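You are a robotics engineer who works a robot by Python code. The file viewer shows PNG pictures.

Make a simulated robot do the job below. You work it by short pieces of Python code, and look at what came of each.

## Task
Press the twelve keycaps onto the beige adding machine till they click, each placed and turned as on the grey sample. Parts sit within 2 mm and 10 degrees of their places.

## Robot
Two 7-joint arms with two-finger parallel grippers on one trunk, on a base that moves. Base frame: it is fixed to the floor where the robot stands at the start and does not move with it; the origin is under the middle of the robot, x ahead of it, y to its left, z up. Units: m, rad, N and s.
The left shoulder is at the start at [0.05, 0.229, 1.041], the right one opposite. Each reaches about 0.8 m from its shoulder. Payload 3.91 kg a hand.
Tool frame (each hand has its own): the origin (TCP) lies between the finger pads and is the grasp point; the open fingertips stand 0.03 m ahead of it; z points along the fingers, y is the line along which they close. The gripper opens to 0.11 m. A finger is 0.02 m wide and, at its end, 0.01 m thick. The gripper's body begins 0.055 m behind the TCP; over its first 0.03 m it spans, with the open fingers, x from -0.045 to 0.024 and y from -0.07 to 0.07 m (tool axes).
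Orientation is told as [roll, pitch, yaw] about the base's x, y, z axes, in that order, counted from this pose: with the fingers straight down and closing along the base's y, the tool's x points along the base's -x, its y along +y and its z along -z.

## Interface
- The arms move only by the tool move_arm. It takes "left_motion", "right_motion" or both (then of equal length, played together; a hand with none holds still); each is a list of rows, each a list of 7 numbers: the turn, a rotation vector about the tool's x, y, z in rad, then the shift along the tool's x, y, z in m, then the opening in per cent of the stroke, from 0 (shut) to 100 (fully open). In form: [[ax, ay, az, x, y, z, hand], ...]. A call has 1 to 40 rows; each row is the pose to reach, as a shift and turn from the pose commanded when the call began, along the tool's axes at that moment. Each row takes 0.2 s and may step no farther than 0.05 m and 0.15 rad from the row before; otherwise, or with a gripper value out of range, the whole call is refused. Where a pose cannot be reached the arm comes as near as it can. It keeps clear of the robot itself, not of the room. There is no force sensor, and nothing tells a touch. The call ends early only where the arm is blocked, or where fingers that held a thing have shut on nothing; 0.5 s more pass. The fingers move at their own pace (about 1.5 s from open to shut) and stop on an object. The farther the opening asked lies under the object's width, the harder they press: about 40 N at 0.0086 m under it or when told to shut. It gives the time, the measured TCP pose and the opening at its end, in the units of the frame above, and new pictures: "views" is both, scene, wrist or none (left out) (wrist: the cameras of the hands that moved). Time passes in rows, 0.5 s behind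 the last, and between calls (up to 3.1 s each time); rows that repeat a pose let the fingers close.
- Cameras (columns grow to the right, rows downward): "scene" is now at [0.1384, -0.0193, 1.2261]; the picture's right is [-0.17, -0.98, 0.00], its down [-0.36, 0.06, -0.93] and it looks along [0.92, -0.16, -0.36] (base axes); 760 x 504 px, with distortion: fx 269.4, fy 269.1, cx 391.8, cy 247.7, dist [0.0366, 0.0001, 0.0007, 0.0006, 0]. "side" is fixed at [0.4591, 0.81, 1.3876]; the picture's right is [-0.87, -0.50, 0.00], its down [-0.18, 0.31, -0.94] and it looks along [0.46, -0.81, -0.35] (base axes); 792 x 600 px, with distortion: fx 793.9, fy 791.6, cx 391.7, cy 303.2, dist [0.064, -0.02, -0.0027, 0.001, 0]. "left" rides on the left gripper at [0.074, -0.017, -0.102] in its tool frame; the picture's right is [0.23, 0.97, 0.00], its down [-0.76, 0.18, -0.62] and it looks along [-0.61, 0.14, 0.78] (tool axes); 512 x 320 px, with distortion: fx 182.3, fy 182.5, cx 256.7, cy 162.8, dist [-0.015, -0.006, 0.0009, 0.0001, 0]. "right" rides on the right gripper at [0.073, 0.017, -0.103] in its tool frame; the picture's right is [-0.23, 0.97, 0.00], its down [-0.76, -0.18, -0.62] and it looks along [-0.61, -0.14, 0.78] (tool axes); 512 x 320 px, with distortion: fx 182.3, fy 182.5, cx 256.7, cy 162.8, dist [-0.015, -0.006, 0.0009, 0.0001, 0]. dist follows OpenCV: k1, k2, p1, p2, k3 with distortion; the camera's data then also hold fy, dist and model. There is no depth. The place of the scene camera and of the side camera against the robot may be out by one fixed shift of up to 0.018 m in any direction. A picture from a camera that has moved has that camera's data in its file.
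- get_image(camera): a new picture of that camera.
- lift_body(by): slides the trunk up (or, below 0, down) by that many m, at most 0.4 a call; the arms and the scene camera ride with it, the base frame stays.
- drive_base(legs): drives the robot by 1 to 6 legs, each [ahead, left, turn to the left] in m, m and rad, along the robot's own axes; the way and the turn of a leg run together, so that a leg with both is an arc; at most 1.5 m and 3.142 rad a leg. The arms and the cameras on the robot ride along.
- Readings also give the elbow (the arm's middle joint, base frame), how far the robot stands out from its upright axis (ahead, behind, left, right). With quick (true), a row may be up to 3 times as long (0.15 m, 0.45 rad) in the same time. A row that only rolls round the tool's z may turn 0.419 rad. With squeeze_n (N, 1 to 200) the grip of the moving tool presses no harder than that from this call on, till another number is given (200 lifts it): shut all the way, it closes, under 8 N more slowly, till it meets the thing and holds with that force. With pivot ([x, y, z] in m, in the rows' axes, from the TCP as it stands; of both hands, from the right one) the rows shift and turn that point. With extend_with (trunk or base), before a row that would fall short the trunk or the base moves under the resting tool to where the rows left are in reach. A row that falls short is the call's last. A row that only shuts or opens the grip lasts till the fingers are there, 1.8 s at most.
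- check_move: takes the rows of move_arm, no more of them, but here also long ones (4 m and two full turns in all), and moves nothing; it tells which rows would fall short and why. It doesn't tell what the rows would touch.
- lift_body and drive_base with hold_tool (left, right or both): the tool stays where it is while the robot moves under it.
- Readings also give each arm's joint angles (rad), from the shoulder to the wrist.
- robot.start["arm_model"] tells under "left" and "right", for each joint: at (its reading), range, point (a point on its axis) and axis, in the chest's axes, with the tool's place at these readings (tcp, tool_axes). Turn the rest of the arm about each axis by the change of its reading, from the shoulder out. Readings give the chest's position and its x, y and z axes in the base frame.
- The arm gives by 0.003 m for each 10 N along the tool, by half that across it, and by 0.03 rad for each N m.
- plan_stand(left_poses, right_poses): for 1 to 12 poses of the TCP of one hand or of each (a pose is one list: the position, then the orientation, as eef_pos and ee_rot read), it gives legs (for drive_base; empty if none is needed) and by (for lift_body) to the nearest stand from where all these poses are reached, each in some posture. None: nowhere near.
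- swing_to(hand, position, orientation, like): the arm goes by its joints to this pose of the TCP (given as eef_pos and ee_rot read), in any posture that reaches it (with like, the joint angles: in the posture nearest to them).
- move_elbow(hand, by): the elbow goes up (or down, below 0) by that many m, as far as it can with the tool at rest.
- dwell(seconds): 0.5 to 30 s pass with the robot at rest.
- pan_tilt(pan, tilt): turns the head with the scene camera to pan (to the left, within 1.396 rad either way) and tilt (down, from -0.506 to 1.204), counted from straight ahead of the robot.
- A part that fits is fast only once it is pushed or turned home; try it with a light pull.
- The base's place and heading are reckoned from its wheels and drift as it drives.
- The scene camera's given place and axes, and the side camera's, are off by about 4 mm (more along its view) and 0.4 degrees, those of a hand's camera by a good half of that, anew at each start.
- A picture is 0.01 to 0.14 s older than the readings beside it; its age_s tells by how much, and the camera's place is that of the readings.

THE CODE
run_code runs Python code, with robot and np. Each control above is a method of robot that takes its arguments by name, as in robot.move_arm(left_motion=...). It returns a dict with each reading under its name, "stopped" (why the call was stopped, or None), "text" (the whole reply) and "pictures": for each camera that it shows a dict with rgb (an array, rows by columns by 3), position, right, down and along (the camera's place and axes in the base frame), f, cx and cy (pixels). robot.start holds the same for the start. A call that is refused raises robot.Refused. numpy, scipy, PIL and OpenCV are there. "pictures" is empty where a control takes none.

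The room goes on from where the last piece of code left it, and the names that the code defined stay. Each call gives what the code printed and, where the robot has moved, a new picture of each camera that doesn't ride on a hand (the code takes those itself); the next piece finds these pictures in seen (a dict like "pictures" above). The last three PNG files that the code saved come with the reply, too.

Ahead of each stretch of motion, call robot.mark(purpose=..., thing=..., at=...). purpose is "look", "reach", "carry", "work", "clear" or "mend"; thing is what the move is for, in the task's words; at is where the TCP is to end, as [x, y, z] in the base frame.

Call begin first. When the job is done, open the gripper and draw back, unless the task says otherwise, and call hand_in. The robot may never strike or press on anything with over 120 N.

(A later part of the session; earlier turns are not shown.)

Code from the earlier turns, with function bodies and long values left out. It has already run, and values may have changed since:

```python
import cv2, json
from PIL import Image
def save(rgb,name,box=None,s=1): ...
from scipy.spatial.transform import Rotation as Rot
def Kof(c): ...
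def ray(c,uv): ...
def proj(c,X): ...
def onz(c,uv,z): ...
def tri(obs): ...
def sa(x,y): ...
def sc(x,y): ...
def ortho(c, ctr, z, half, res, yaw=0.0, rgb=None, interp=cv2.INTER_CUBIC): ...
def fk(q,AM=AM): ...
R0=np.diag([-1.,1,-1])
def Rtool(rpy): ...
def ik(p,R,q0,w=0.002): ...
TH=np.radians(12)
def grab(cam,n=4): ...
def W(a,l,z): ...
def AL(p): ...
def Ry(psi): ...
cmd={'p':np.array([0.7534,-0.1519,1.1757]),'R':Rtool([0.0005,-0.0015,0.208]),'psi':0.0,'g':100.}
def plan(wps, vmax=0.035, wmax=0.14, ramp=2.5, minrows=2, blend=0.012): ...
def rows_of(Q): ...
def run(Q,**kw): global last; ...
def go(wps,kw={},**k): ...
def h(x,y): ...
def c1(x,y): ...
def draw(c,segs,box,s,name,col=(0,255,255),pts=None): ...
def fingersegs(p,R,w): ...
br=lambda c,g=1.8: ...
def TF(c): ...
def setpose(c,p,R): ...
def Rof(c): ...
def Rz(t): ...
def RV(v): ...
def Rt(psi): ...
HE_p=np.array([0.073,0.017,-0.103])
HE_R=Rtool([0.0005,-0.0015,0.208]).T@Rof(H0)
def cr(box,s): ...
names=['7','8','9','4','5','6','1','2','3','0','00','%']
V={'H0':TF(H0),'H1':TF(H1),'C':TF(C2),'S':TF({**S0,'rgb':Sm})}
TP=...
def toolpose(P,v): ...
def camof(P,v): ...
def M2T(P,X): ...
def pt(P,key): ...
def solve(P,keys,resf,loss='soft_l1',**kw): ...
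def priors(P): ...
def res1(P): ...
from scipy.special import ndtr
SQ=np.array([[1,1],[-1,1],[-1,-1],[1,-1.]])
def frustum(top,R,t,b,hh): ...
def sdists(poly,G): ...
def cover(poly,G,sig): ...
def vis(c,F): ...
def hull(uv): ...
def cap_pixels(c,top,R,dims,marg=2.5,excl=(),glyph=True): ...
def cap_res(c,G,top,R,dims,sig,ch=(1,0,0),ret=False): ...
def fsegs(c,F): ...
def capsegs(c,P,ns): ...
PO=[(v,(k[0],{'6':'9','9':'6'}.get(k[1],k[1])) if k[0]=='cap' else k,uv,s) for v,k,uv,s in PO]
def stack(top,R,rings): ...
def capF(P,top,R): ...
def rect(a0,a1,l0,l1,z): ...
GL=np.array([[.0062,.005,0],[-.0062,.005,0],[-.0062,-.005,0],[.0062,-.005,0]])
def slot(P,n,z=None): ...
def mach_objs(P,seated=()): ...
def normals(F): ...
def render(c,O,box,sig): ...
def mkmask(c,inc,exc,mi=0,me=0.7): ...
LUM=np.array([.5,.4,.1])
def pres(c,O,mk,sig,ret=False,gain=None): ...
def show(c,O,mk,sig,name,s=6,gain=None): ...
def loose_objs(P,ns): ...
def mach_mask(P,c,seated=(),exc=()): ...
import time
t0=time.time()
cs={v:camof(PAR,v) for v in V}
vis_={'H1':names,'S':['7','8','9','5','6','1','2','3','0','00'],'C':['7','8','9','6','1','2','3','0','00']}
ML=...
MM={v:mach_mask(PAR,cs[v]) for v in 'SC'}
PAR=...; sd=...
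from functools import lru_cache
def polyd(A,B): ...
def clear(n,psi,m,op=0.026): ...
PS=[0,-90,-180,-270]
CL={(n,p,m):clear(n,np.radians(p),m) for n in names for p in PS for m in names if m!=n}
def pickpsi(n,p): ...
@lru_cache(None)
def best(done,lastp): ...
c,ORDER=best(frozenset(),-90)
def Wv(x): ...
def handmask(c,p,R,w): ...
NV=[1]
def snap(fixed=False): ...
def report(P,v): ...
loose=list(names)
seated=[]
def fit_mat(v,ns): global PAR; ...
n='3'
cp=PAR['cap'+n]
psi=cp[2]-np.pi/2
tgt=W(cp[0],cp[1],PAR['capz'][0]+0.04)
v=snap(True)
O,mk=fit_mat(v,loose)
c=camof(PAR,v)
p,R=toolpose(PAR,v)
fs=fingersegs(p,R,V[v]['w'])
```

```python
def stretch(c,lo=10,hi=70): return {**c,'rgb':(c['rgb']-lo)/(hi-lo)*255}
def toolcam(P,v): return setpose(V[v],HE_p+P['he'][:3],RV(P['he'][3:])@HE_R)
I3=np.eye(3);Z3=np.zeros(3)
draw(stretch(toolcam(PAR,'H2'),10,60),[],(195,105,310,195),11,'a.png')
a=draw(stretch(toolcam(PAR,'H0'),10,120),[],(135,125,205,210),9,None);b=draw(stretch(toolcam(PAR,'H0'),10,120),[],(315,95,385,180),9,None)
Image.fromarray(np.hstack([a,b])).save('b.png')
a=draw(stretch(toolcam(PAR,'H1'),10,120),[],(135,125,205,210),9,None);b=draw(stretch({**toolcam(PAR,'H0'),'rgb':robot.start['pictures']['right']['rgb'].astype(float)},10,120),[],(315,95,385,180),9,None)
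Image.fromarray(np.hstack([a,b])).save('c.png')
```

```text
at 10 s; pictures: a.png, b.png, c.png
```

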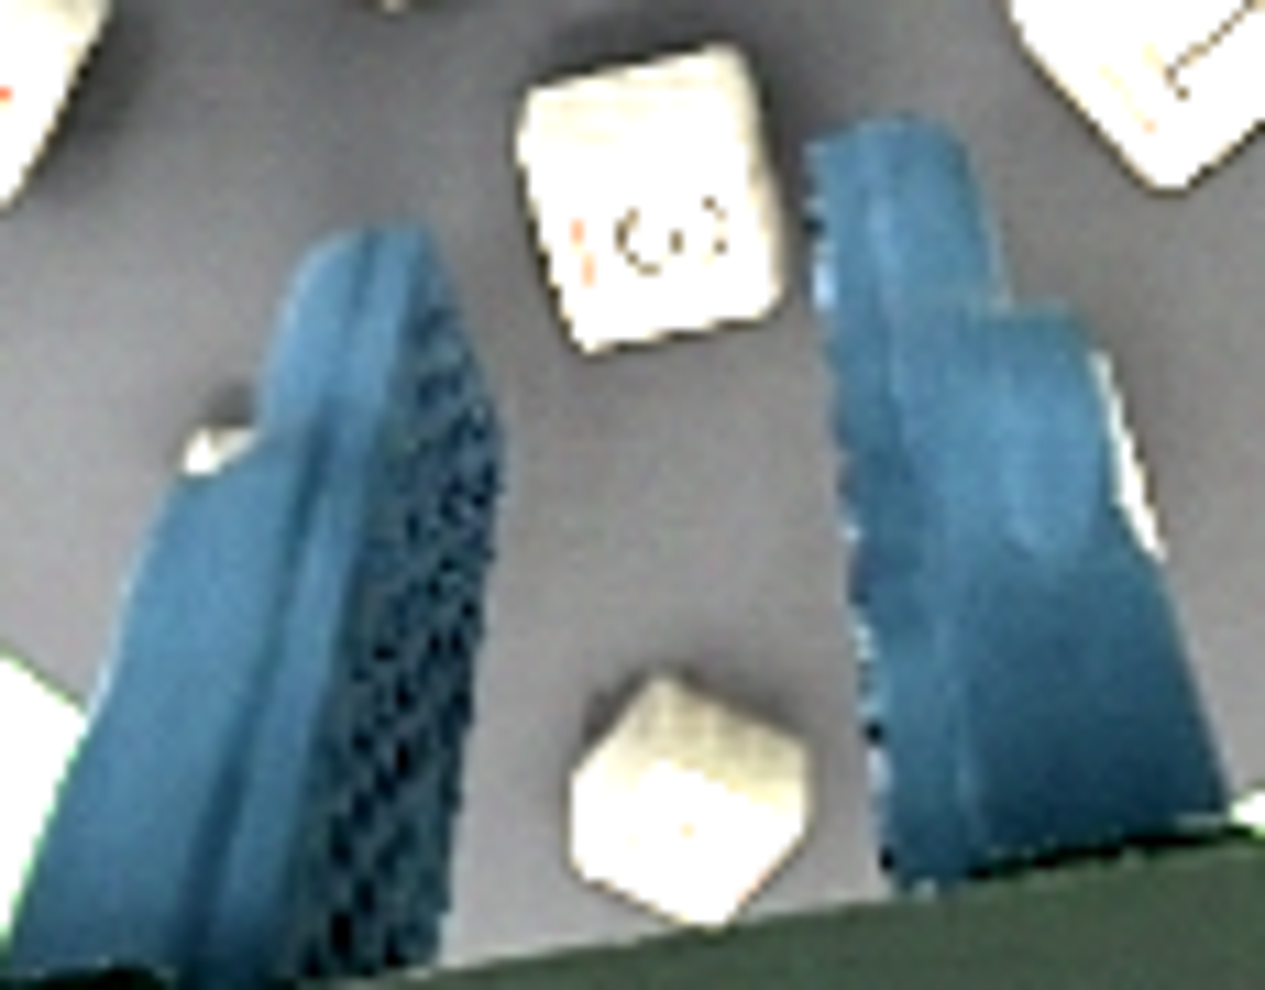

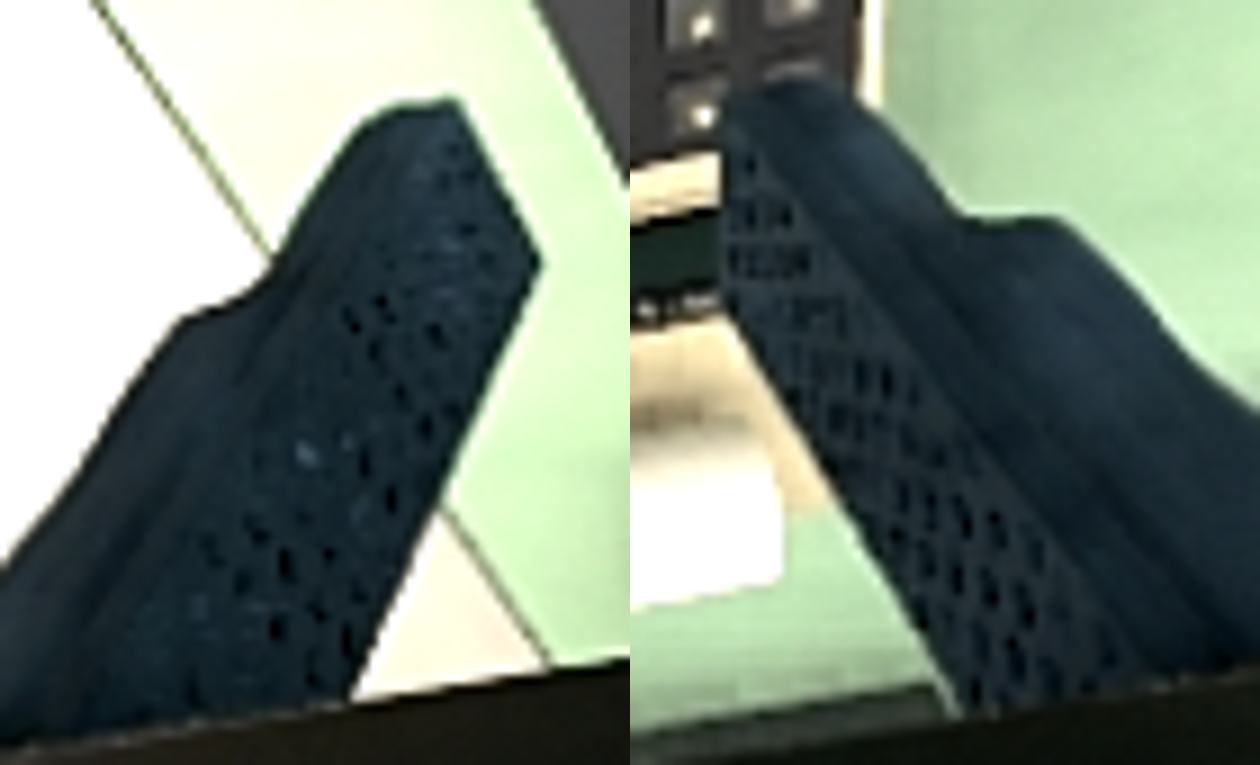

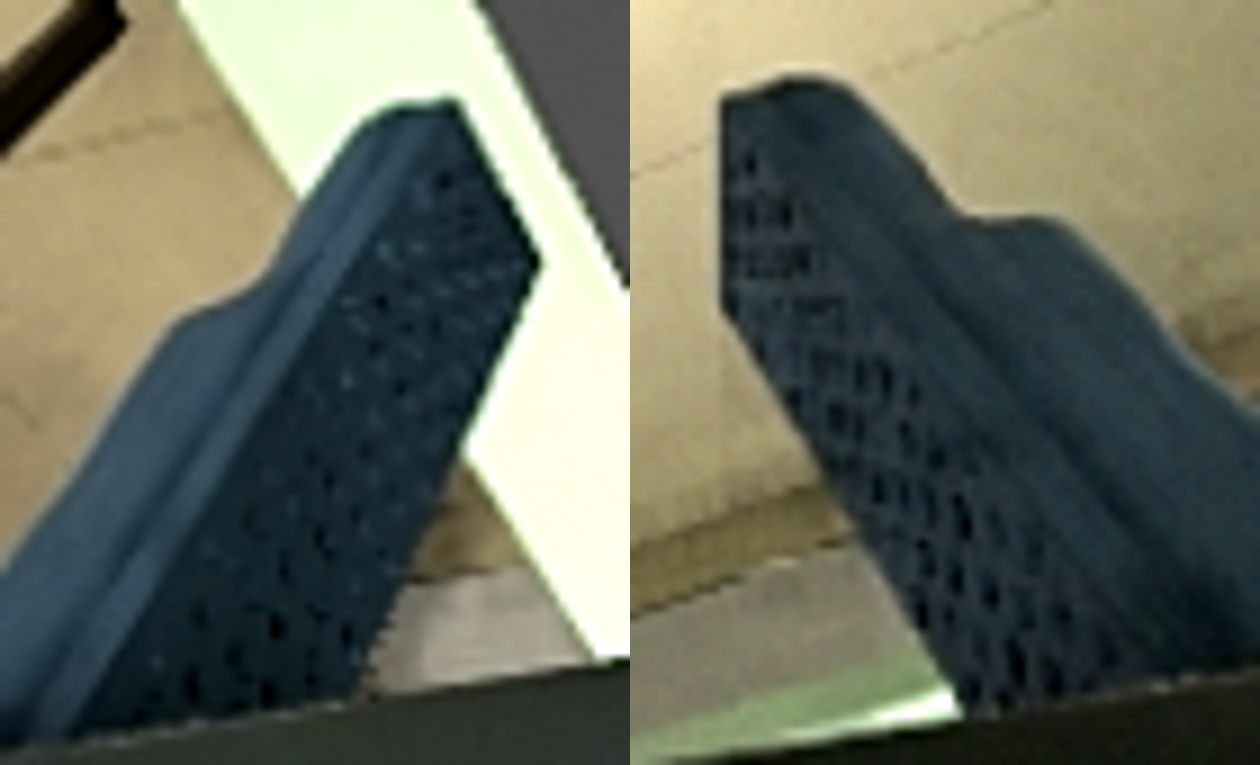

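```python
f2=cr((195,105),11);fa=cr((135,125),9);fb=cr((315,95),9)
TIP=[(1,-1,0.0262,f2(428,226)),(-1,-1,0.0262,f2(506,432)),(1,1,0.0262,f2(803,148)),(1,-1,0.11,fa(457,96)),(-1,-1,0.11,fa(544,262)),(1,1,0.11,fb(90,97)),(-1,1,0.11,fb(92,305))]
PAR['gap']=np.array([0.])
def tipres(P):
    c=toolcam(P,'H2');return np.concatenate([(proj(c,[sx*P['fw'][0],sy*(w+P['gap'][0])/2,.03])[0]-uv)/.25 for sx,sy,w,uv in TIP])
P2,sd,r_=solve(PAR,['he','fw','gap'],lambda P:np.r_[tipres(P),P['he'][3:]/.004])
print({k:P2[k] for k in sd},sd,r_.fun)
PO=[o for o in PO if not(o[1][0]=='tip' and o[0]=='H1')]
# cap centres from the photometric fits as point observations
def cap_points(v,ns):
    out=[];c=camof(PAR,v);hm=handmask(c,*toolpose(PAR,v),V[v].get('w',.11)) if v[0]=='H' else []
    for n in ns:
        O,gl=loose_objs(PAR,[n]);mk=mkmask(c,[proj(c,O[0][2].reshape(-1,3))],[proj(c,gl[0])]+hm,2.5,.5)
        P,sd,r_=solve(PAR,['cap'+n],lambda P:pres(c,loose_objs(P,[n])[0],mk,.5))
        print(v,n,np.round((P['cap'+n]-PAR['cap'+n])*[1e3,1e3,57.3],2),end=' | ')
        out.append((v,('cap',n),proj(c,pt(P,('cap',n)))[0],0.12))
    print();return out
PO=[o for o in PO if not(o[0]=='H1' and o[1][0]=='cap' and o[1][1]!='4')]+cap_points('H1',[n for n in names if n!='4'])+cap_points('H2',['7','8','6','3','1','5','%','00','9'])
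def res2(P):
    cs={v:camof(P,v) for v in {o[0] for o in PO}}
    return np.concatenate([(proj(cs[v],pt(P,k))[0]-uv)/s for v,k,uv,s in PO]+[priors(P),tipres(P)]+[[(P['cap'+n][2]-PAR['cap'+n][2])*1e3] for n in names])
P3,sd,r_=solve(PAR,['he','fw','gap','C','S','tH0','tH1','tH2','mat','capz','mach','plate']+['cap'+n for n in names],res2)
for k in list(sd)[:12]: print(k,P3[k],sd[k])
print(np.std(r_.fun));report(P3,'H2');print(P3['cap3'])
```

```text
{'he': array([-0.0038,  0.0029,  0.0035,  0.008 , -0.    ,  0.0012]), 'fw': array([0.0094]), 'gap': array([0.0009])} {'he': array([0.0006, 0.0008, 0.0007, 0.0045, 0.004 , 0.0025]), 'fw': array([0.0001]), 'gap': array([0.0004])} [ 1.7224 -0.8606  0.3048  2.888   1.3292 -1.601  -1.279   0.9042 -0.4512 -0.411  -0.5095  1.2281 -0.8617 -1.1678  1.9916 -0.0038  0.3116]
H1 7 [-0.09  0.12  0.03] | H1 8 [ 0.07 -0.17  0.04] | H1 9 [-0.02 -0.03  0.03] | H1 5 [ 0.   -0.05 -0.02] | H1 6 [ 0.02 -0.26 -0.01] | H1 1 [ 0.25  0.01 -0.04] | H1 2 [-0.03 -0.02 -0.01] | H1 3 [ 0.11 -0.09  0.01] | H1 0 [-0.04 -0.08 -0.27] | H1 00 [-0.01 -0.03 -0.03] | H1 % [ 0.02 -0.05 -0.03] | 
H2 7 [-0.07  0.08 -0.13] | H2 8 [ 0.12 -0.11 -0.76] | H2 6 [-0.1   0.07  0.39] | H2 3 [-0.41  0.11 -0.47] | H2 1 [-0.14 -0.08 -0.11] | H2 5 [-0.03 -0.03  0.14] | H2 % [0.03 0.02 0.19] | H2 00 [0.06 0.02 0.05] | H2 9 [0.12 0.06 0.3 ] | 
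he [-0.0035  0.0021  0.0029  0.003  -0.0002 -0.0011] [0.0005 0.0004 0.0006 0.0025 0.0026 0.002 ]
fw [0.0094] [0.0001]
gap [0.0011] [0.0004]
C [-0.0004  0.0056  0.0039  0.0048  0.0005  0.0003] [0.0018 0.0017 0.0017 0.0027 0.003  0.0029]
S [ 0.0016  0.0033 -0.0026  0.0088  0.0014  0.0018] [0.0033 0.0047 0.0035 0.0026 0.0023 0.0028]
tH0 [ 0.0006  0.0002 -0.0001  0.0007 -0.0008 -0.0004] [0.0008 0.0007 0.0007 0.0024 0.0025 0.0021]
tH1 [-0.0002 -0.0001 -0.0004  0.0021 -0.0012  0.0015] [0.0006 0.0006 0.0006 0.0027 0.0026 0.0019]
tH2 [-0.0003 -0.0002  0.0005 -0.0014  0.0005  0.    ] [0.0006 0.0005 0.0006 0.0025 0.0025 0.002 ]
mat [ 0.8314 -0.4057  0.8496  0.0117  0.0945  0.0866] [0.0007 0.0007 0.0011 0.0029 0.0004 0.0004]
capz [0.8631] [0.001]
mach [ 0.7868 -0.1802  0.0153  0.023   0.8858] [0.0008 0.0008 0.0033 0.0001 0.0012]
plate [-0.0492  0.0497 -0.0984  0.0407  0.8764] [0.0003 0.0004 0.0006 0.0004 0.0012]
0.6672592329631055
H2 seen-cmd mm [ 0.75  0.59 -0.06] rot mrad [-5.   1.9 -1.5] | read-cmd [ 1.6  1.6 -0.5] [ 0.5 -0.1 -0.5]
[ 0.8202 -0.3977 -0.4432]
at 10 s; pictures: none, as the robot has not moved
```

```python
PAR=P3
def grasp(n,v,psi,depth=0.006,sq=25):
    p,R=toolpose(PAR,v);tip=p+R@[0,0,.03];want=np.r_[PAR['cap'+n][:2],PAR['capz'][0]-depth]
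    d=want-tip;tgt=cmd['p']+Wv(d);w=cmd['g']*.0011
    mid=cmd['p']+Wv(d*[1,1,.45])
    robot.mark(purpose='reach',thing='keycap '+n,at=tgt.tolist())
    Q=plan([(mid,psi,w),(tgt,psi,w)],vmax=0.007,ramp=1.6)
    q=Q[-1].copy();q[4]=0
    run(np.vstack([Q,q]),squeeze_n=sq)
HELD={}
def heldobj(P,n,k):
    x=P['held'];R=RV([0,x[4],0])@R0@Rz(-k+x[3]);top=x[:3];return [(3,'held',capF(P,top,R))],top+GL@R.T
def fit_held(v,n,k,depth=0.006,init=None,zs=0.0005):
    global PAR
    c=toolcam(PAR,v);x0=np.array([0,0,.03-depth,0,0.]) if init is None else init.copy();PAR['held']=x0.copy();w=V[v]['w']
    for sig in(1.2,.5,.5):
        O,gl=heldobj(PAR,n,k)
        fm=proj(c,np.array([[x,y,z] for x in(-.0094,.0094) for y in(w/2+.0005,w/2+.0115) for z in(.03,.0)]))
        mk=mkmask(c,[proj(c,O[0][2].reshape(-1,3))],[proj(c,gl),fm],2.5 if sig<1 else 4,.7)
        PAR,sd,r_=solve(PAR,['held'],lambda P:np.r_[pres(c,heldobj(P,n,k)[0],mk,sig)/2,(P['held']-x0)/[.003,.003,zs,.03,.01]])
    print('held mm',np.round(PAR['held'][:3]*1e3,2),'deg',np.round(np.degrees(PAR['held'][3:]),1),'sd',np.round(sd['held']*1e3,2));return heldobj(PAR,n,k)[0],mk
grasp('3','H2',psi)
v=snap(True);loose.remove('3');O,mk=fit_mat(v,loose)
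Oh,mkh=fit_held(v,'3',-np.pi/2)
c=toolcam(PAR,v)
a=draw(br(c,1.5),fsegs(c,Oh[0][2]),(225,105,290,165),10,None);b=draw(br(c,1.5),[],(225,105,290,165),10,None);Image.fromarray(np.hstack([a,b])).save('a.png')
p,R=toolpose(PAR,v);print('held top in table',p+R@PAR['held'][:3])
draw(br(camof(PAR,'S'+v[1:]),1.5),[],(450,320,530,385),12,'b.png');show(c,Oh,mkh,.5,'c.png',10);
```

```text
rows 5 stop None t 12.0 cmdAL [ 0.8195 -0.3982  0.8872] err mm [-0.5  0.3 -0.3] rot mrad [-4.   0.8  0.6] w 0.017 q [-0.689, 2.374, 0.417, 1.751, -1.002, 1.1, -0.646] chest 1.0411
H3 seen-cmd mm [ 0.39  0.4  -0.05] rot mrad [-4.  -1.7  0.4] | read-cmd [-0.5  0.3 -0.3] [ 0.5  0.5 -0.3]
held mm [-0.52 -0.13 24.71] deg [-0.4  0.4] sd [0.23 0.09 0.4  5.63 7.53]
held top in table [ 0.8196 -0.3983  0.8624]
at 12 s; pictures: scene, side, a.png, b.png, c.png
```

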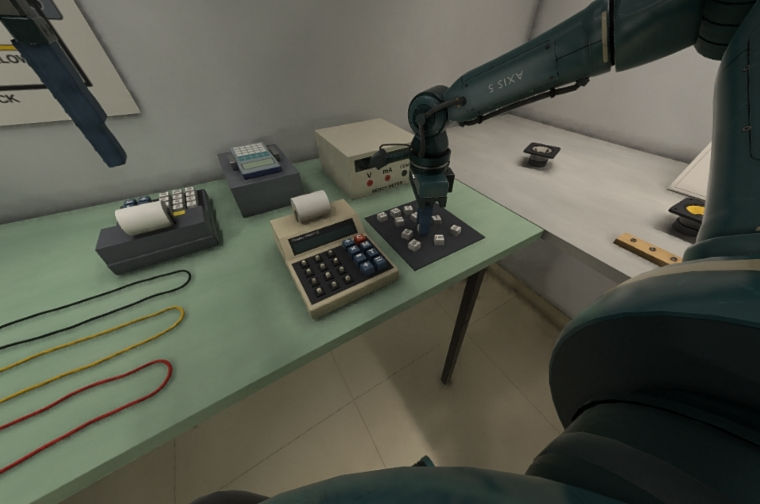

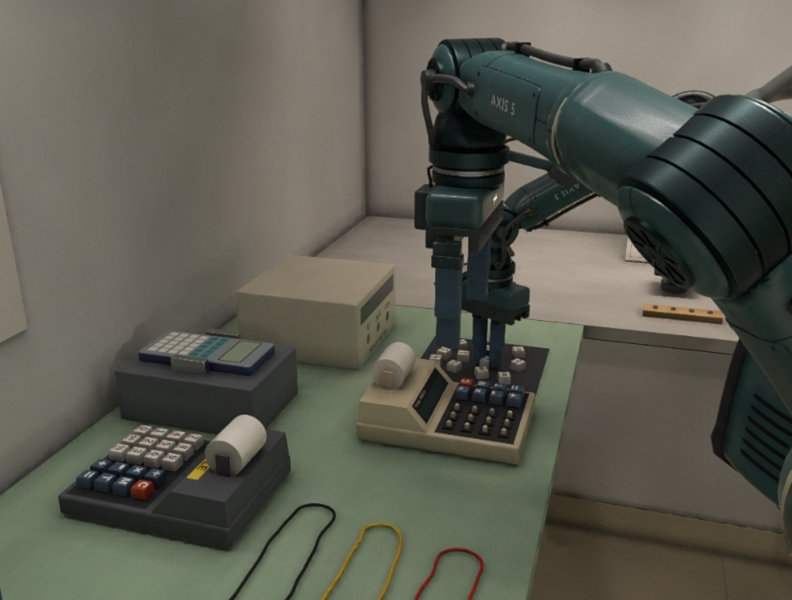

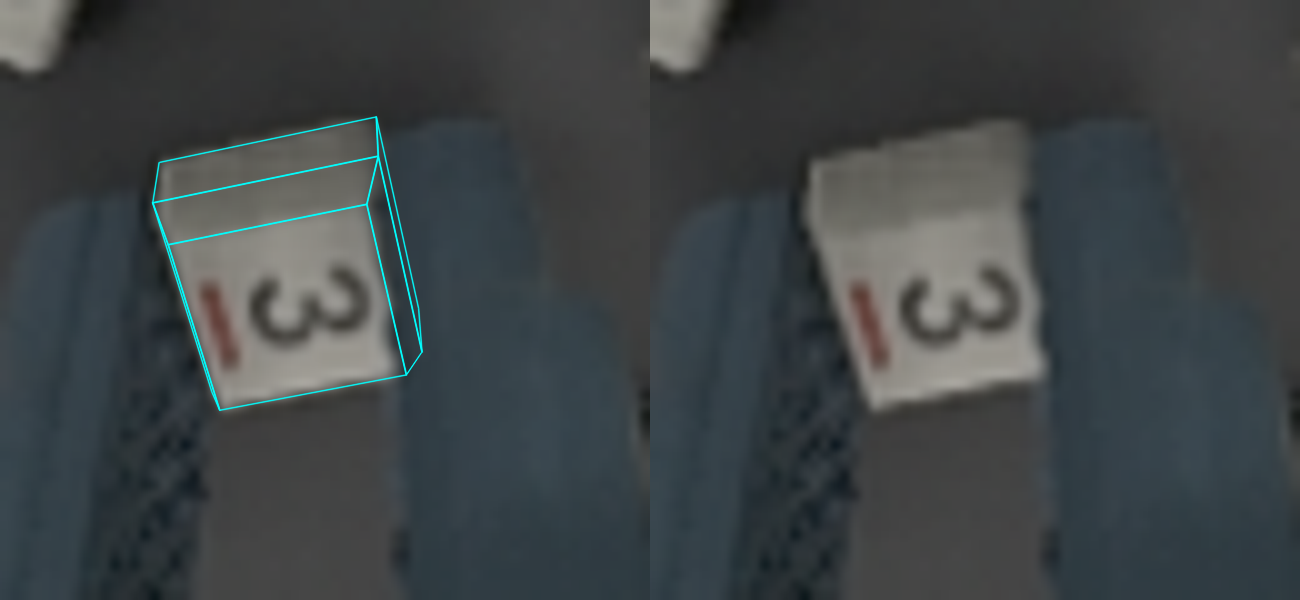

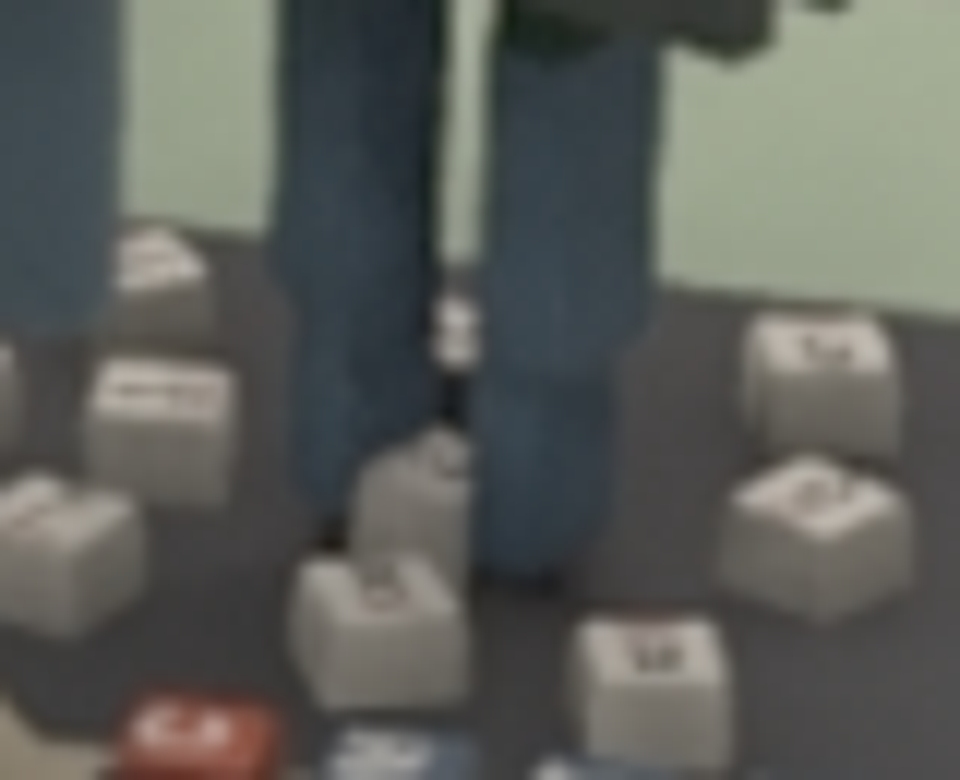

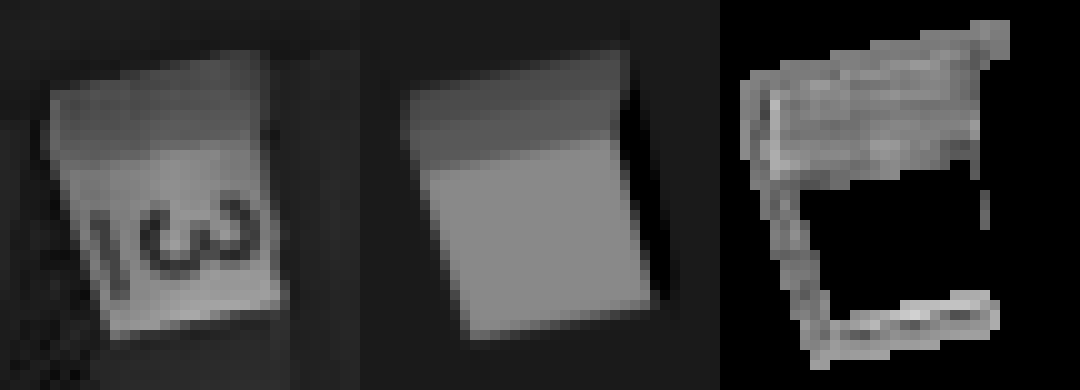

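```python
def held_from_mat(v,n,k):
    p,R=toolpose(PAR,v);return fit_held(v,n,k,depth=0.03-(p[2]-PAR['capz'][0]),zs=0.0001)
held_from_mat(v,'3',-np.pi/2);HELD['3']=PAR['held'].copy()
cS=camof(PAR,'S');cC=camof(PAR,'C')
for nme,a,b in [('hump TLF',sa(335,437),c1(60,322)),('hump TLB',sa(103,405),c1(3,216)),('hump TRF',sa(478,205),c1(515,160)),('roll L',sa(237,270),c1(152,150))]: print(nme,*tri([(cS,a),(cC,b)]))
BOX=[(0.725,0.85,-0.29,-0.128,0.893),(0.848,0.935,-0.29,-0.128,0.912),(0.875,0.93,-0.245,-0.172,0.955),(0.765,0.91,-0.465,-0.335,0.8635)]
def arc(tgt,psi,w,zc=0.975,vmax=0.035,wmax=0.14,w0=None):
    P0=cmd['p'];t=np.linspace(0,1,201)[:,None]
    while True:
        B=(1-t)**3*P0+3*(1-t)**2*t*np.r_[P0[:2],zc]+3*(1-t)*t*t*np.r_[tgt[:2],zc]+t**3*tgt
        X=AL(B);far=(np.linalg.norm((B-P0)[:,:2],axis=1)>0.012)&(np.linalg.norm((B-tgt)[:,:2],axis=1)>0.012)
        if not any((far&(X[:,0]>b[0]-.022)&(X[:,0]<b[1]+.022)&(X[:,1]>b[2]-.022)&(X[:,1]<b[3]+.022)&(X[:,2]-.037<b[4]+.007)).any() for b in BOX) or zc>1.06: break
        zc+=0.005
    s=np.r_[0,np.cumsum(np.linalg.norm(np.diff(B,axis=0),axis=1))]
    u=np.clip((s-0.016)/(s[-1]-0.02),0,1);u=0.75*u+0.25*u*u*(3-2*u)
    g0=cmd['g']*.0011 if w0 is None else w0
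    wps=[(B[i],cmd['psi']+u[i]*(psi-cmd['psi']),g0 if s[i]<0.016 else w,min(vmax,0.012+0.6*min(s[i],s[-1]-s[i]))) for i in range(1,201)]
    return plan(wps,vmax,wmax,ramp=2)
def capbottom(P,v):
    p,R=toolpose(P,v);x=P['held'];return p+R@(x[:3]+RV([0,x[4],0])@[0,0,0.011])
def carry(n,k,gap=0.005):
    top=slot(PAR,n,PAR['plate'][4]+PAR['stem'][5]+gap+0.012);psi=PAR['mach'][2]+k-PAR['held'][3]*0.5
    tgt=Wv(top-Rt(psi)@PAR['held'][:3]-OFF.get(round(np.degrees(k)),Z3))
    robot.mark(purpose='carry',thing='keycap '+n,at=Wv(slot(PAR,n)+[0,0,PAR['held'][2]]).tolist())
    run(arc(tgt,psi,0))
OFF={}
def fit_mach(v,held=None,sigs=(1.5,0.5)):
    global PAR
    for sig in sigs:
        c=camof(PAR,v);p,R=toolpose(PAR,v);ex=handmask(c,p,R,V[v]['w'])
        if held: ex.append(proj(c,p+np.array([[x,y,z] for x in(-.012,.012) for y in(-.011,.011) for z in(.022,.038)])@R.T))
        O,gl=mach_objs(PAR,seated);mk=mach_mask(PAR,c,seated,ex)
        M,I=pres(c,O,mk,sig,True);m=mk[1].astype(float)
        gain=(cv2.GaussianBlur(I*m,(0,0),9)+1e-3)/(cv2.GaussianBlur(M*m,(0,0),9)+1e-3)
        PAR,sd,r_=solve(PAR,['t'+v],lambda P:np.r_[pres(camof(P,v),O,mk,sig,gain=gain)/3,P['t'+v]/np.r_[[.003]*3,[.002,.002,.005]]],max_nfev=12)
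    V[v]['mk']=mk;V[v]['gain']=gain;V[v]['seated']=list(seated)
    report(PAR,v);return O,mk,gain
carry('3',-np.pi/2)
v=snap(True);O,mk,gain=fit_mach(v,True)
c=camof(PAR,v);show(c,O,mk,.5,'c.png',3,gain)
Oh,mkh=fit_held(v,'3',-np.pi/2,init=HELD['3'],zs=.0001)
print('cap bottom - stem top mm',(capbottom(PAR,v)-slot(PAR,'3',PAR['plate'][4]+PAR['stem'][5]))*1e3)
draw(br(c,1.5),[],(160,10,360,200),6,'a.png')
draw(br(camof(PAR,'S'+v[1:]),1.5),[],(440,375,530,445),12,'b.png');
```

```text
held mm [-0.14 -0.01 24.06] deg [-0.3  0.3] sd [0.07 0.06 0.1  5.61 7.36]
hump TLF [ 0.8708 -0.1376  0.9064] [0.0006433279569080624, 0.000643327956908078]
hump TLB [ 0.9316 -0.1362  0.906 ] [0.0005038790169899286, 0.0005038790169899727]
hump TRF [ 0.872  -0.2777  0.9084] [0.002194475521458492, 0.002194475521458506]
roll L [ 0.9101 -0.1797  0.9267] [0.00043320762292140783, 0.00043320762292105834]
rows 10 stop None t 14.5 cmdAL [ 0.7756 -0.2033  0.9265] err mm [2.4 1.2 1.6] rot mrad [ 3.1 -2.9  0.6] w 0.017 q [-0.915, 2.559, 1.026, 1.915, -1.098, 1.276, -0.476] chest 1.0403
H4 seen-cmd mm [ 0.37 -0.03  0.22] rot mrad [ 4.8 -5.6  4.2] | read-cmd [2.4 1.2 1.6] [2.3 0.8 1.9]
held mm [-0.05  0.08 24.24] deg [0.1 0.2] sd [0.1  0.06 0.14 4.56 8.34]
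cap bottom - stem top mm [0.6548 0.2663 6.0502]
at 14 s; pictures: scene, side, c.png, a.png, b.png
```

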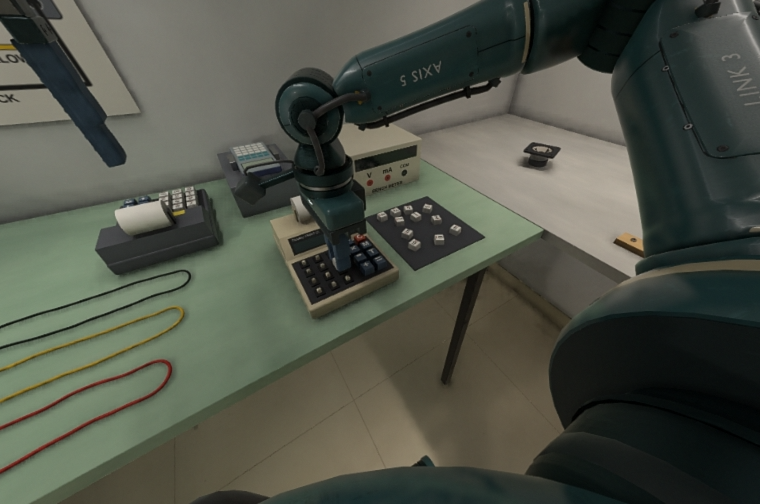

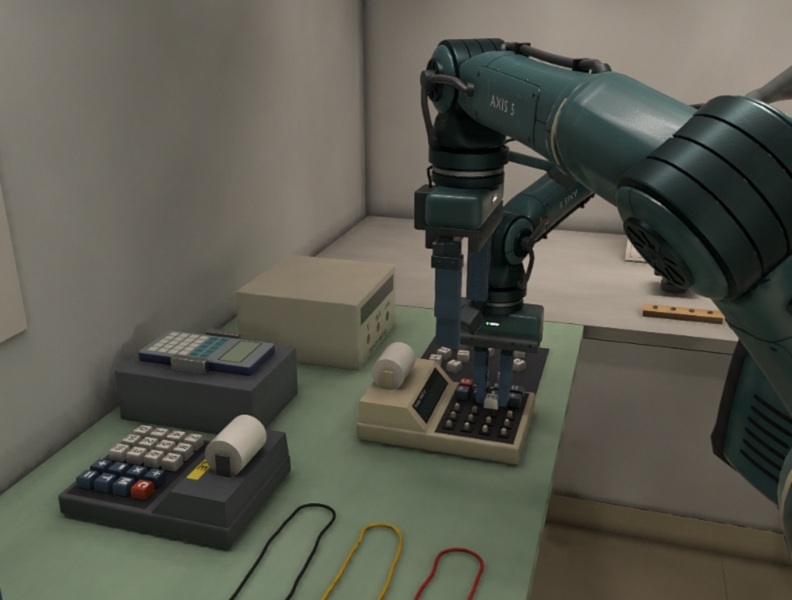

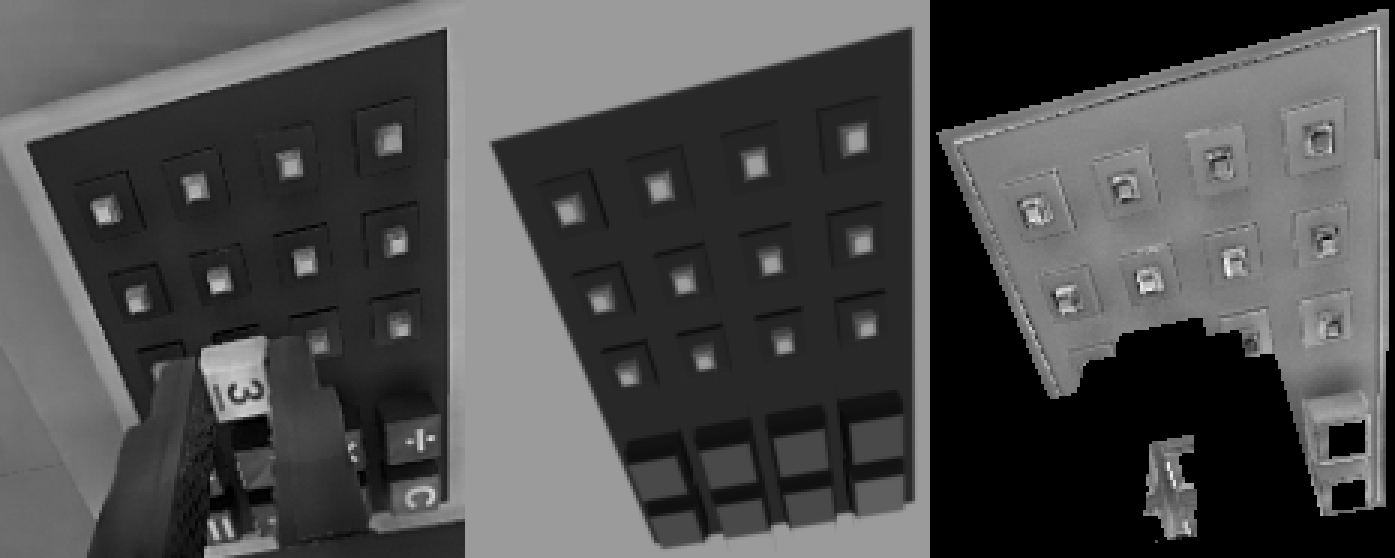

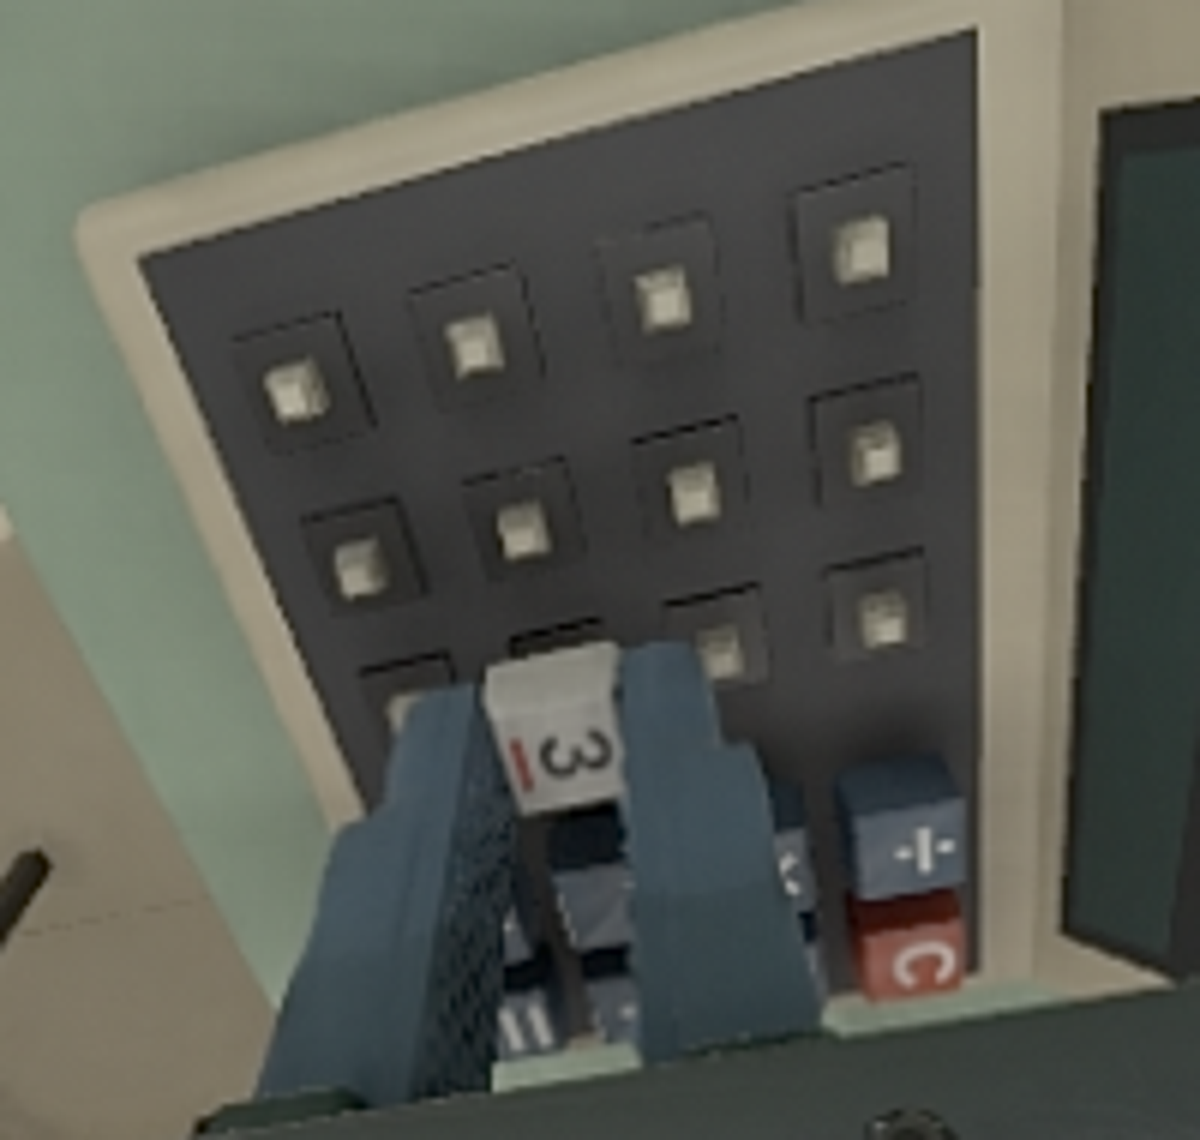

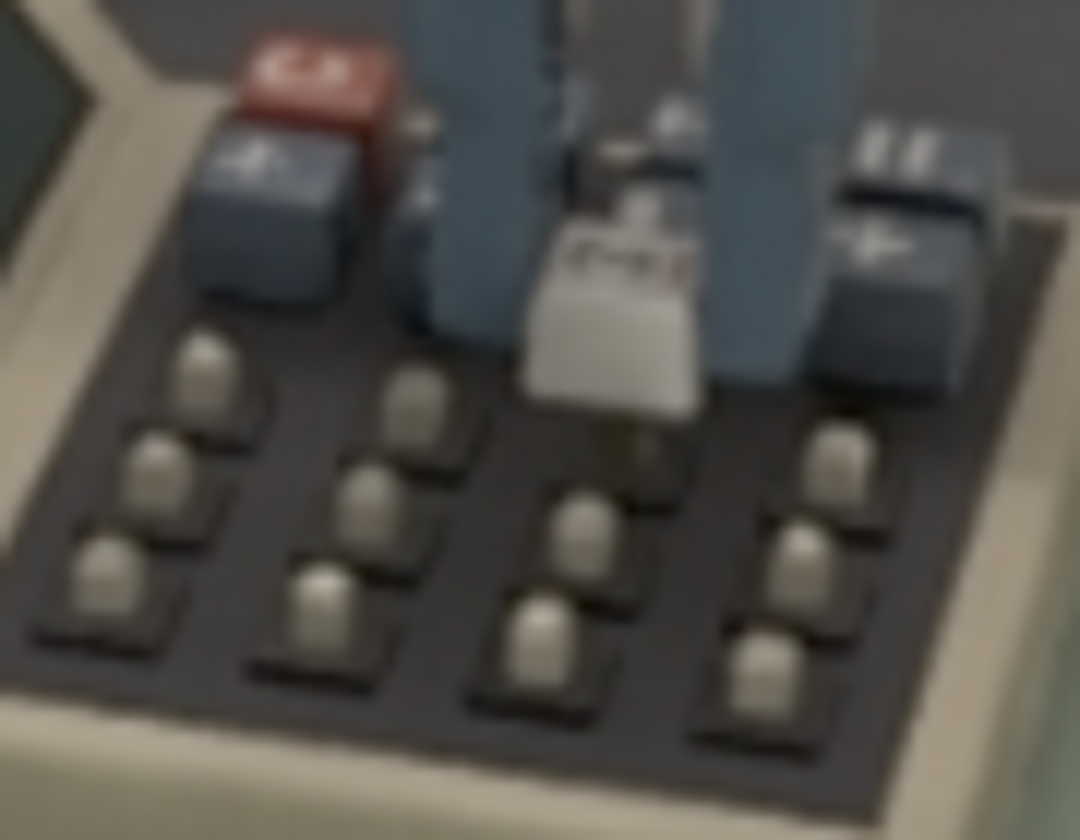

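```python
PAR['mach'][3]=0.023;PAR['blue'][0]=-0.0575
def gain_of(c,O,mk,sig):
    M,I=pres(c,O,mk,sig,True);m=mk[1].astype(float)
    return (cv2.GaussianBlur(I*m,(0,0),9)+1e-3)/(cv2.GaussianBlur(M*m,(0,0),9)+1e-3)
for u in 'SC':
    V[u]['mk']=mach_mask(PAR,camof(PAR,u));V[u]['seated']=[];V[u]['gain']=gain_of(camof(PAR,u),mach_objs(PAR)[0],V[u]['mk'],.6)
PAR['sigH']=np.array([0.45])
def joint(vs,keys):
    B={k:PAR[k].copy() for k in PAR}
    def rf(P):
        return np.concatenate([pres(camof(P,u),mach_objs(P,V[u]['seated'])[0],V[u]['mk'],P['sig'+u[0]][0],gain=V[u]['gain'])/2 for u in vs]+[(P[u]-B[u])/np.r_[[.003]*3,[.002]*3] for u in 'SC']+[P['t'+u]/np.r_[[.003]*3,[.002,.002,.005]] for u in vs if u[0]=='H']+[[(P['plate'][4]-B['plate'][4])*1e5]])
    P,sd,r_=solve(PAR,keys+['t'+u if u[0]=='H' else u for u in vs],rf,max_nfev=15)
    for k in sd: print(k,P[k],sd[k])
    return P
PAR=joint(['S','C','H4'],['plate','stem','blue','sigH'])
report(PAR,'H4');PAR['held']=HELD['3'].copy()
stemtop=lambda n:slot(PAR,n,PAR['plate'][4]+PAR['stem'][5])
print('cap bottom - stem top mm',(capbottom(PAR,'H4')-stemtop('3'))*1e3)
def heldworld(v):
    p,R=toolpose(PAR,v);return p+heldobj(PAR,'',0)[0][0][2]@R.T
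def overlay(v,n,name='b.png',held=True):
    ims=[]
    for u,hw in(('S',30),('C',30)):
        c=camof(PAR,u+v[1:]);x,y=proj(c,slot(PAR,n))[0].astype(int);O=mach_objs(PAR,seated)[0]
        sg=(fsegs(c,heldworld(v)) if held else [])+sum([fsegs(c,o[2][:1]) for o in O if o[1]!='hous'],[])
        ims.append(np.vstack([draw(br(c,1.5),s,(x-hw,y-25,x+hw,y+20),11,None) for s in(sg,[])]))
    Image.fromarray(np.hstack(ims)).save(name)
overlay('H4','3')
show(camof(PAR,'H4'),mach_objs(PAR)[0],V['H4']['mk'],PAR['sigH'][0],'c.png',3,V['H4']['gain']);
```

```text
plate [-0.0494  0.0495 -0.0985  0.0409  0.8764] [0.     0.     0.0001 0.     0.    ]
stem [0.0033 0.0053 0.0018 0.014  0.0026 0.0092] [0.     0.     0.0001 0.0001 0.0001 0.0001]
blue [-0.0566  0.0147] [0.0001 0.0001]
sigH [0.391] [0.0113]
S [-0.001   0.006  -0.0042  0.0063 -0.0016  0.0027] [0.0007 0.0006 0.0008 0.0007 0.0007 0.0005]
C [-0.001   0.0044  0.0035  0.0036  0.0001  0.0058] [0.0003 0.0005 0.0004 0.0009 0.0008 0.0007]
tH4 [-0.0019 -0.0007 -0.0014 -0.0008  0.0008  0.0031] [0.0001 0.     0.0001 0.0008 0.001  0.0002]
H4 seen-cmd mm [0.42 0.34 0.3 ] rot mrad [ 1.3 -2.   3.9] | read-cmd [2.4 1.2 1.6] [2.3 0.8 1.9]
cap bottom - stem top mm [0.493  0.4488 6.1914]
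at 14 s; pictures: b.png, c.png
```

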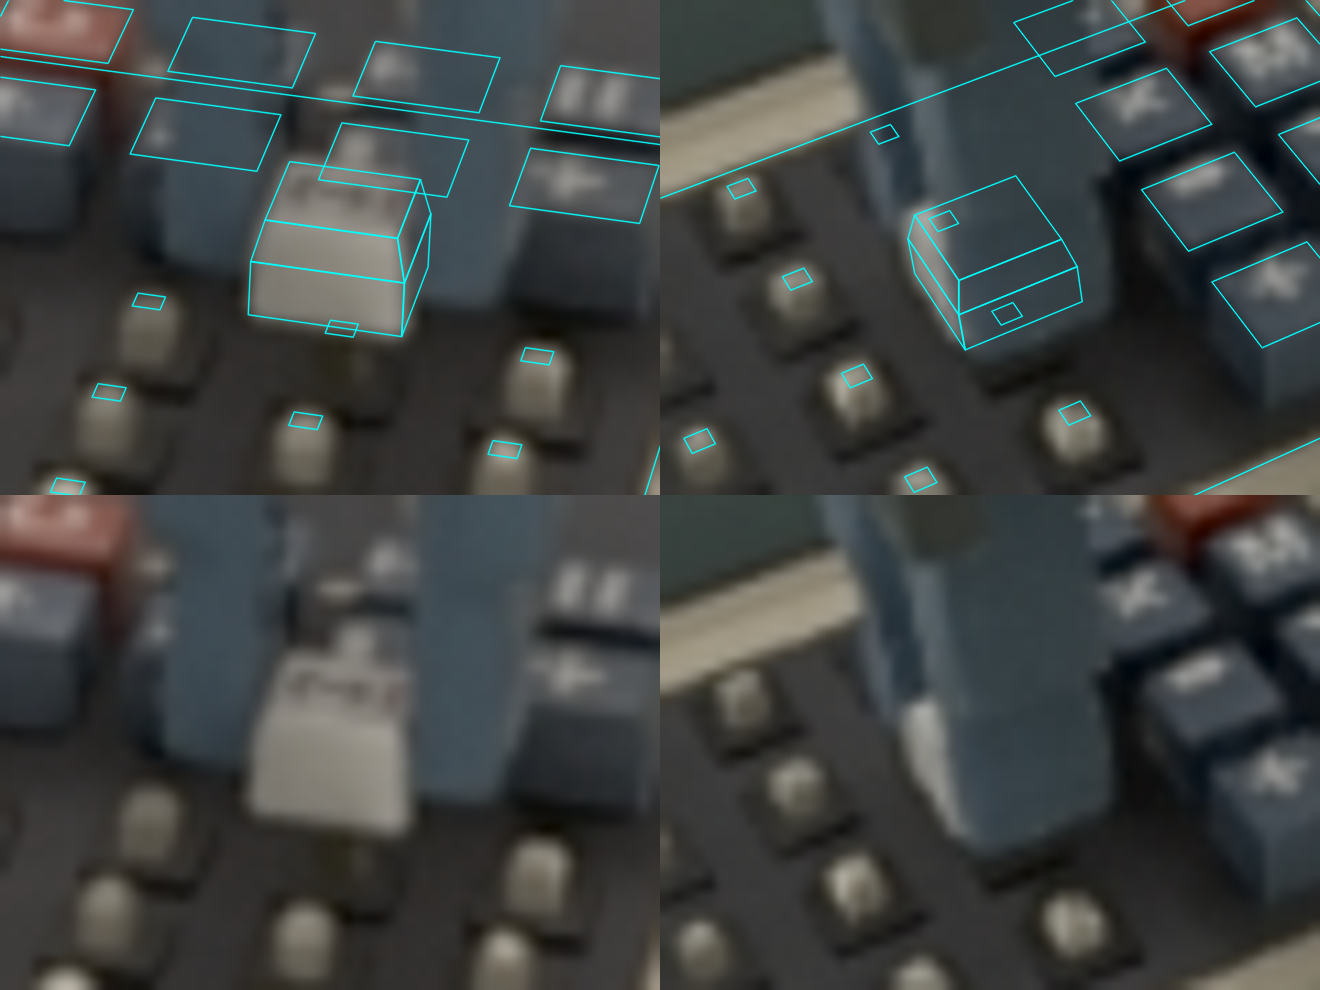

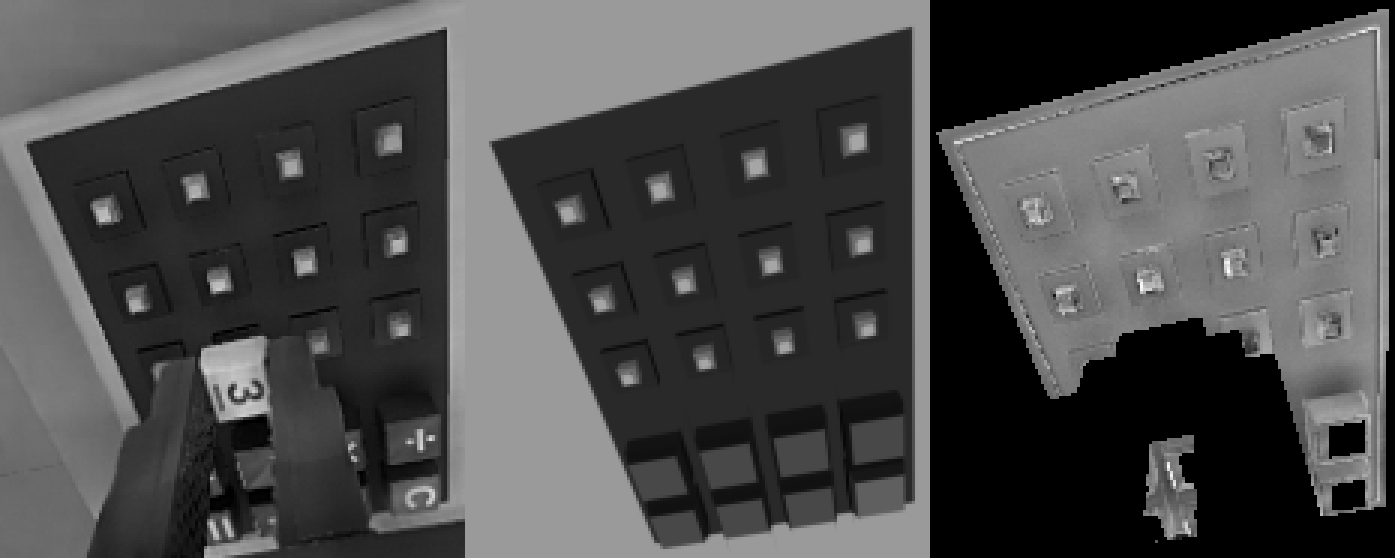

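```python
def captop(P,v): p,R=toolpose(P,v);return p+R@P['held'][:3]
def lower(n,v,over=0.0,sq=None,slow=0.003):
    e=capbottom(PAR,v)-stemtop(n);dz=slot(PAR,n)[2]-captop(PAR,v)[2]
    p1=cmd['p']+Wv([-e[0],-e[1],-(e[2]-0.0025)]);p2=cmd['p']+Wv([-e[0],-e[1],dz-over])
    global SEAT;SEAT=cmd['p']+Wv([-e[0],-e[1],dz])
    robot.mark(purpose='work',thing='keycap '+n,at=SEAT.tolist())
    go([(p1,cmd['psi'],0),(p2,cmd['psi'],0)],vmax=slow,ramp=1.3,kw={'squeeze_n':sq} if sq else {})
def state(n,k,fixed=True):
    v=snap(fixed);fit_mach(v,True);fit_held(v,n,k,init=HELD[n],zs=.0007)
    print('  cap top - seat mm',np.round((captop(PAR,v)-slot(PAR,n))*1e3,2),' cmd below seat',round((SEAT[2]-cmd['p'][2])*1e3,2));return v
lower('3','H4')
v=state('3',-np.pi/2);overlay(v,'3');draw(br(V[v],1.5),[],(200,80,320,180),8,'a.png');
```

```text
rows 5 stop None t 15.8 cmdAL [ 0.7751 -0.2037  0.9149] err mm [1.5 1.  2. ] rot mrad [ 3.1 -2.9  0.6] w 0.017 q [-0.93, 2.56, 1.009, 1.927, -1.119, 1.248, -0.468] chest 1.0404
H5 seen-cmd mm [0.55 0.11 0.96] rot mrad [ 1.7 -1.8  3. ] | read-cmd [1.5 1.  2. ] [2.  0.3 1.8]
held mm [-0.75 -0.25 25.63] deg [0.2 0.3] sd [0.25 0.11 0.42 5.2  8.53]
  cap top - seat mm [-0.12 -0.92 -0.9 ]  cmd below seat 0.0
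at 16 s; pictures: scene, side, b.png, a.png
```

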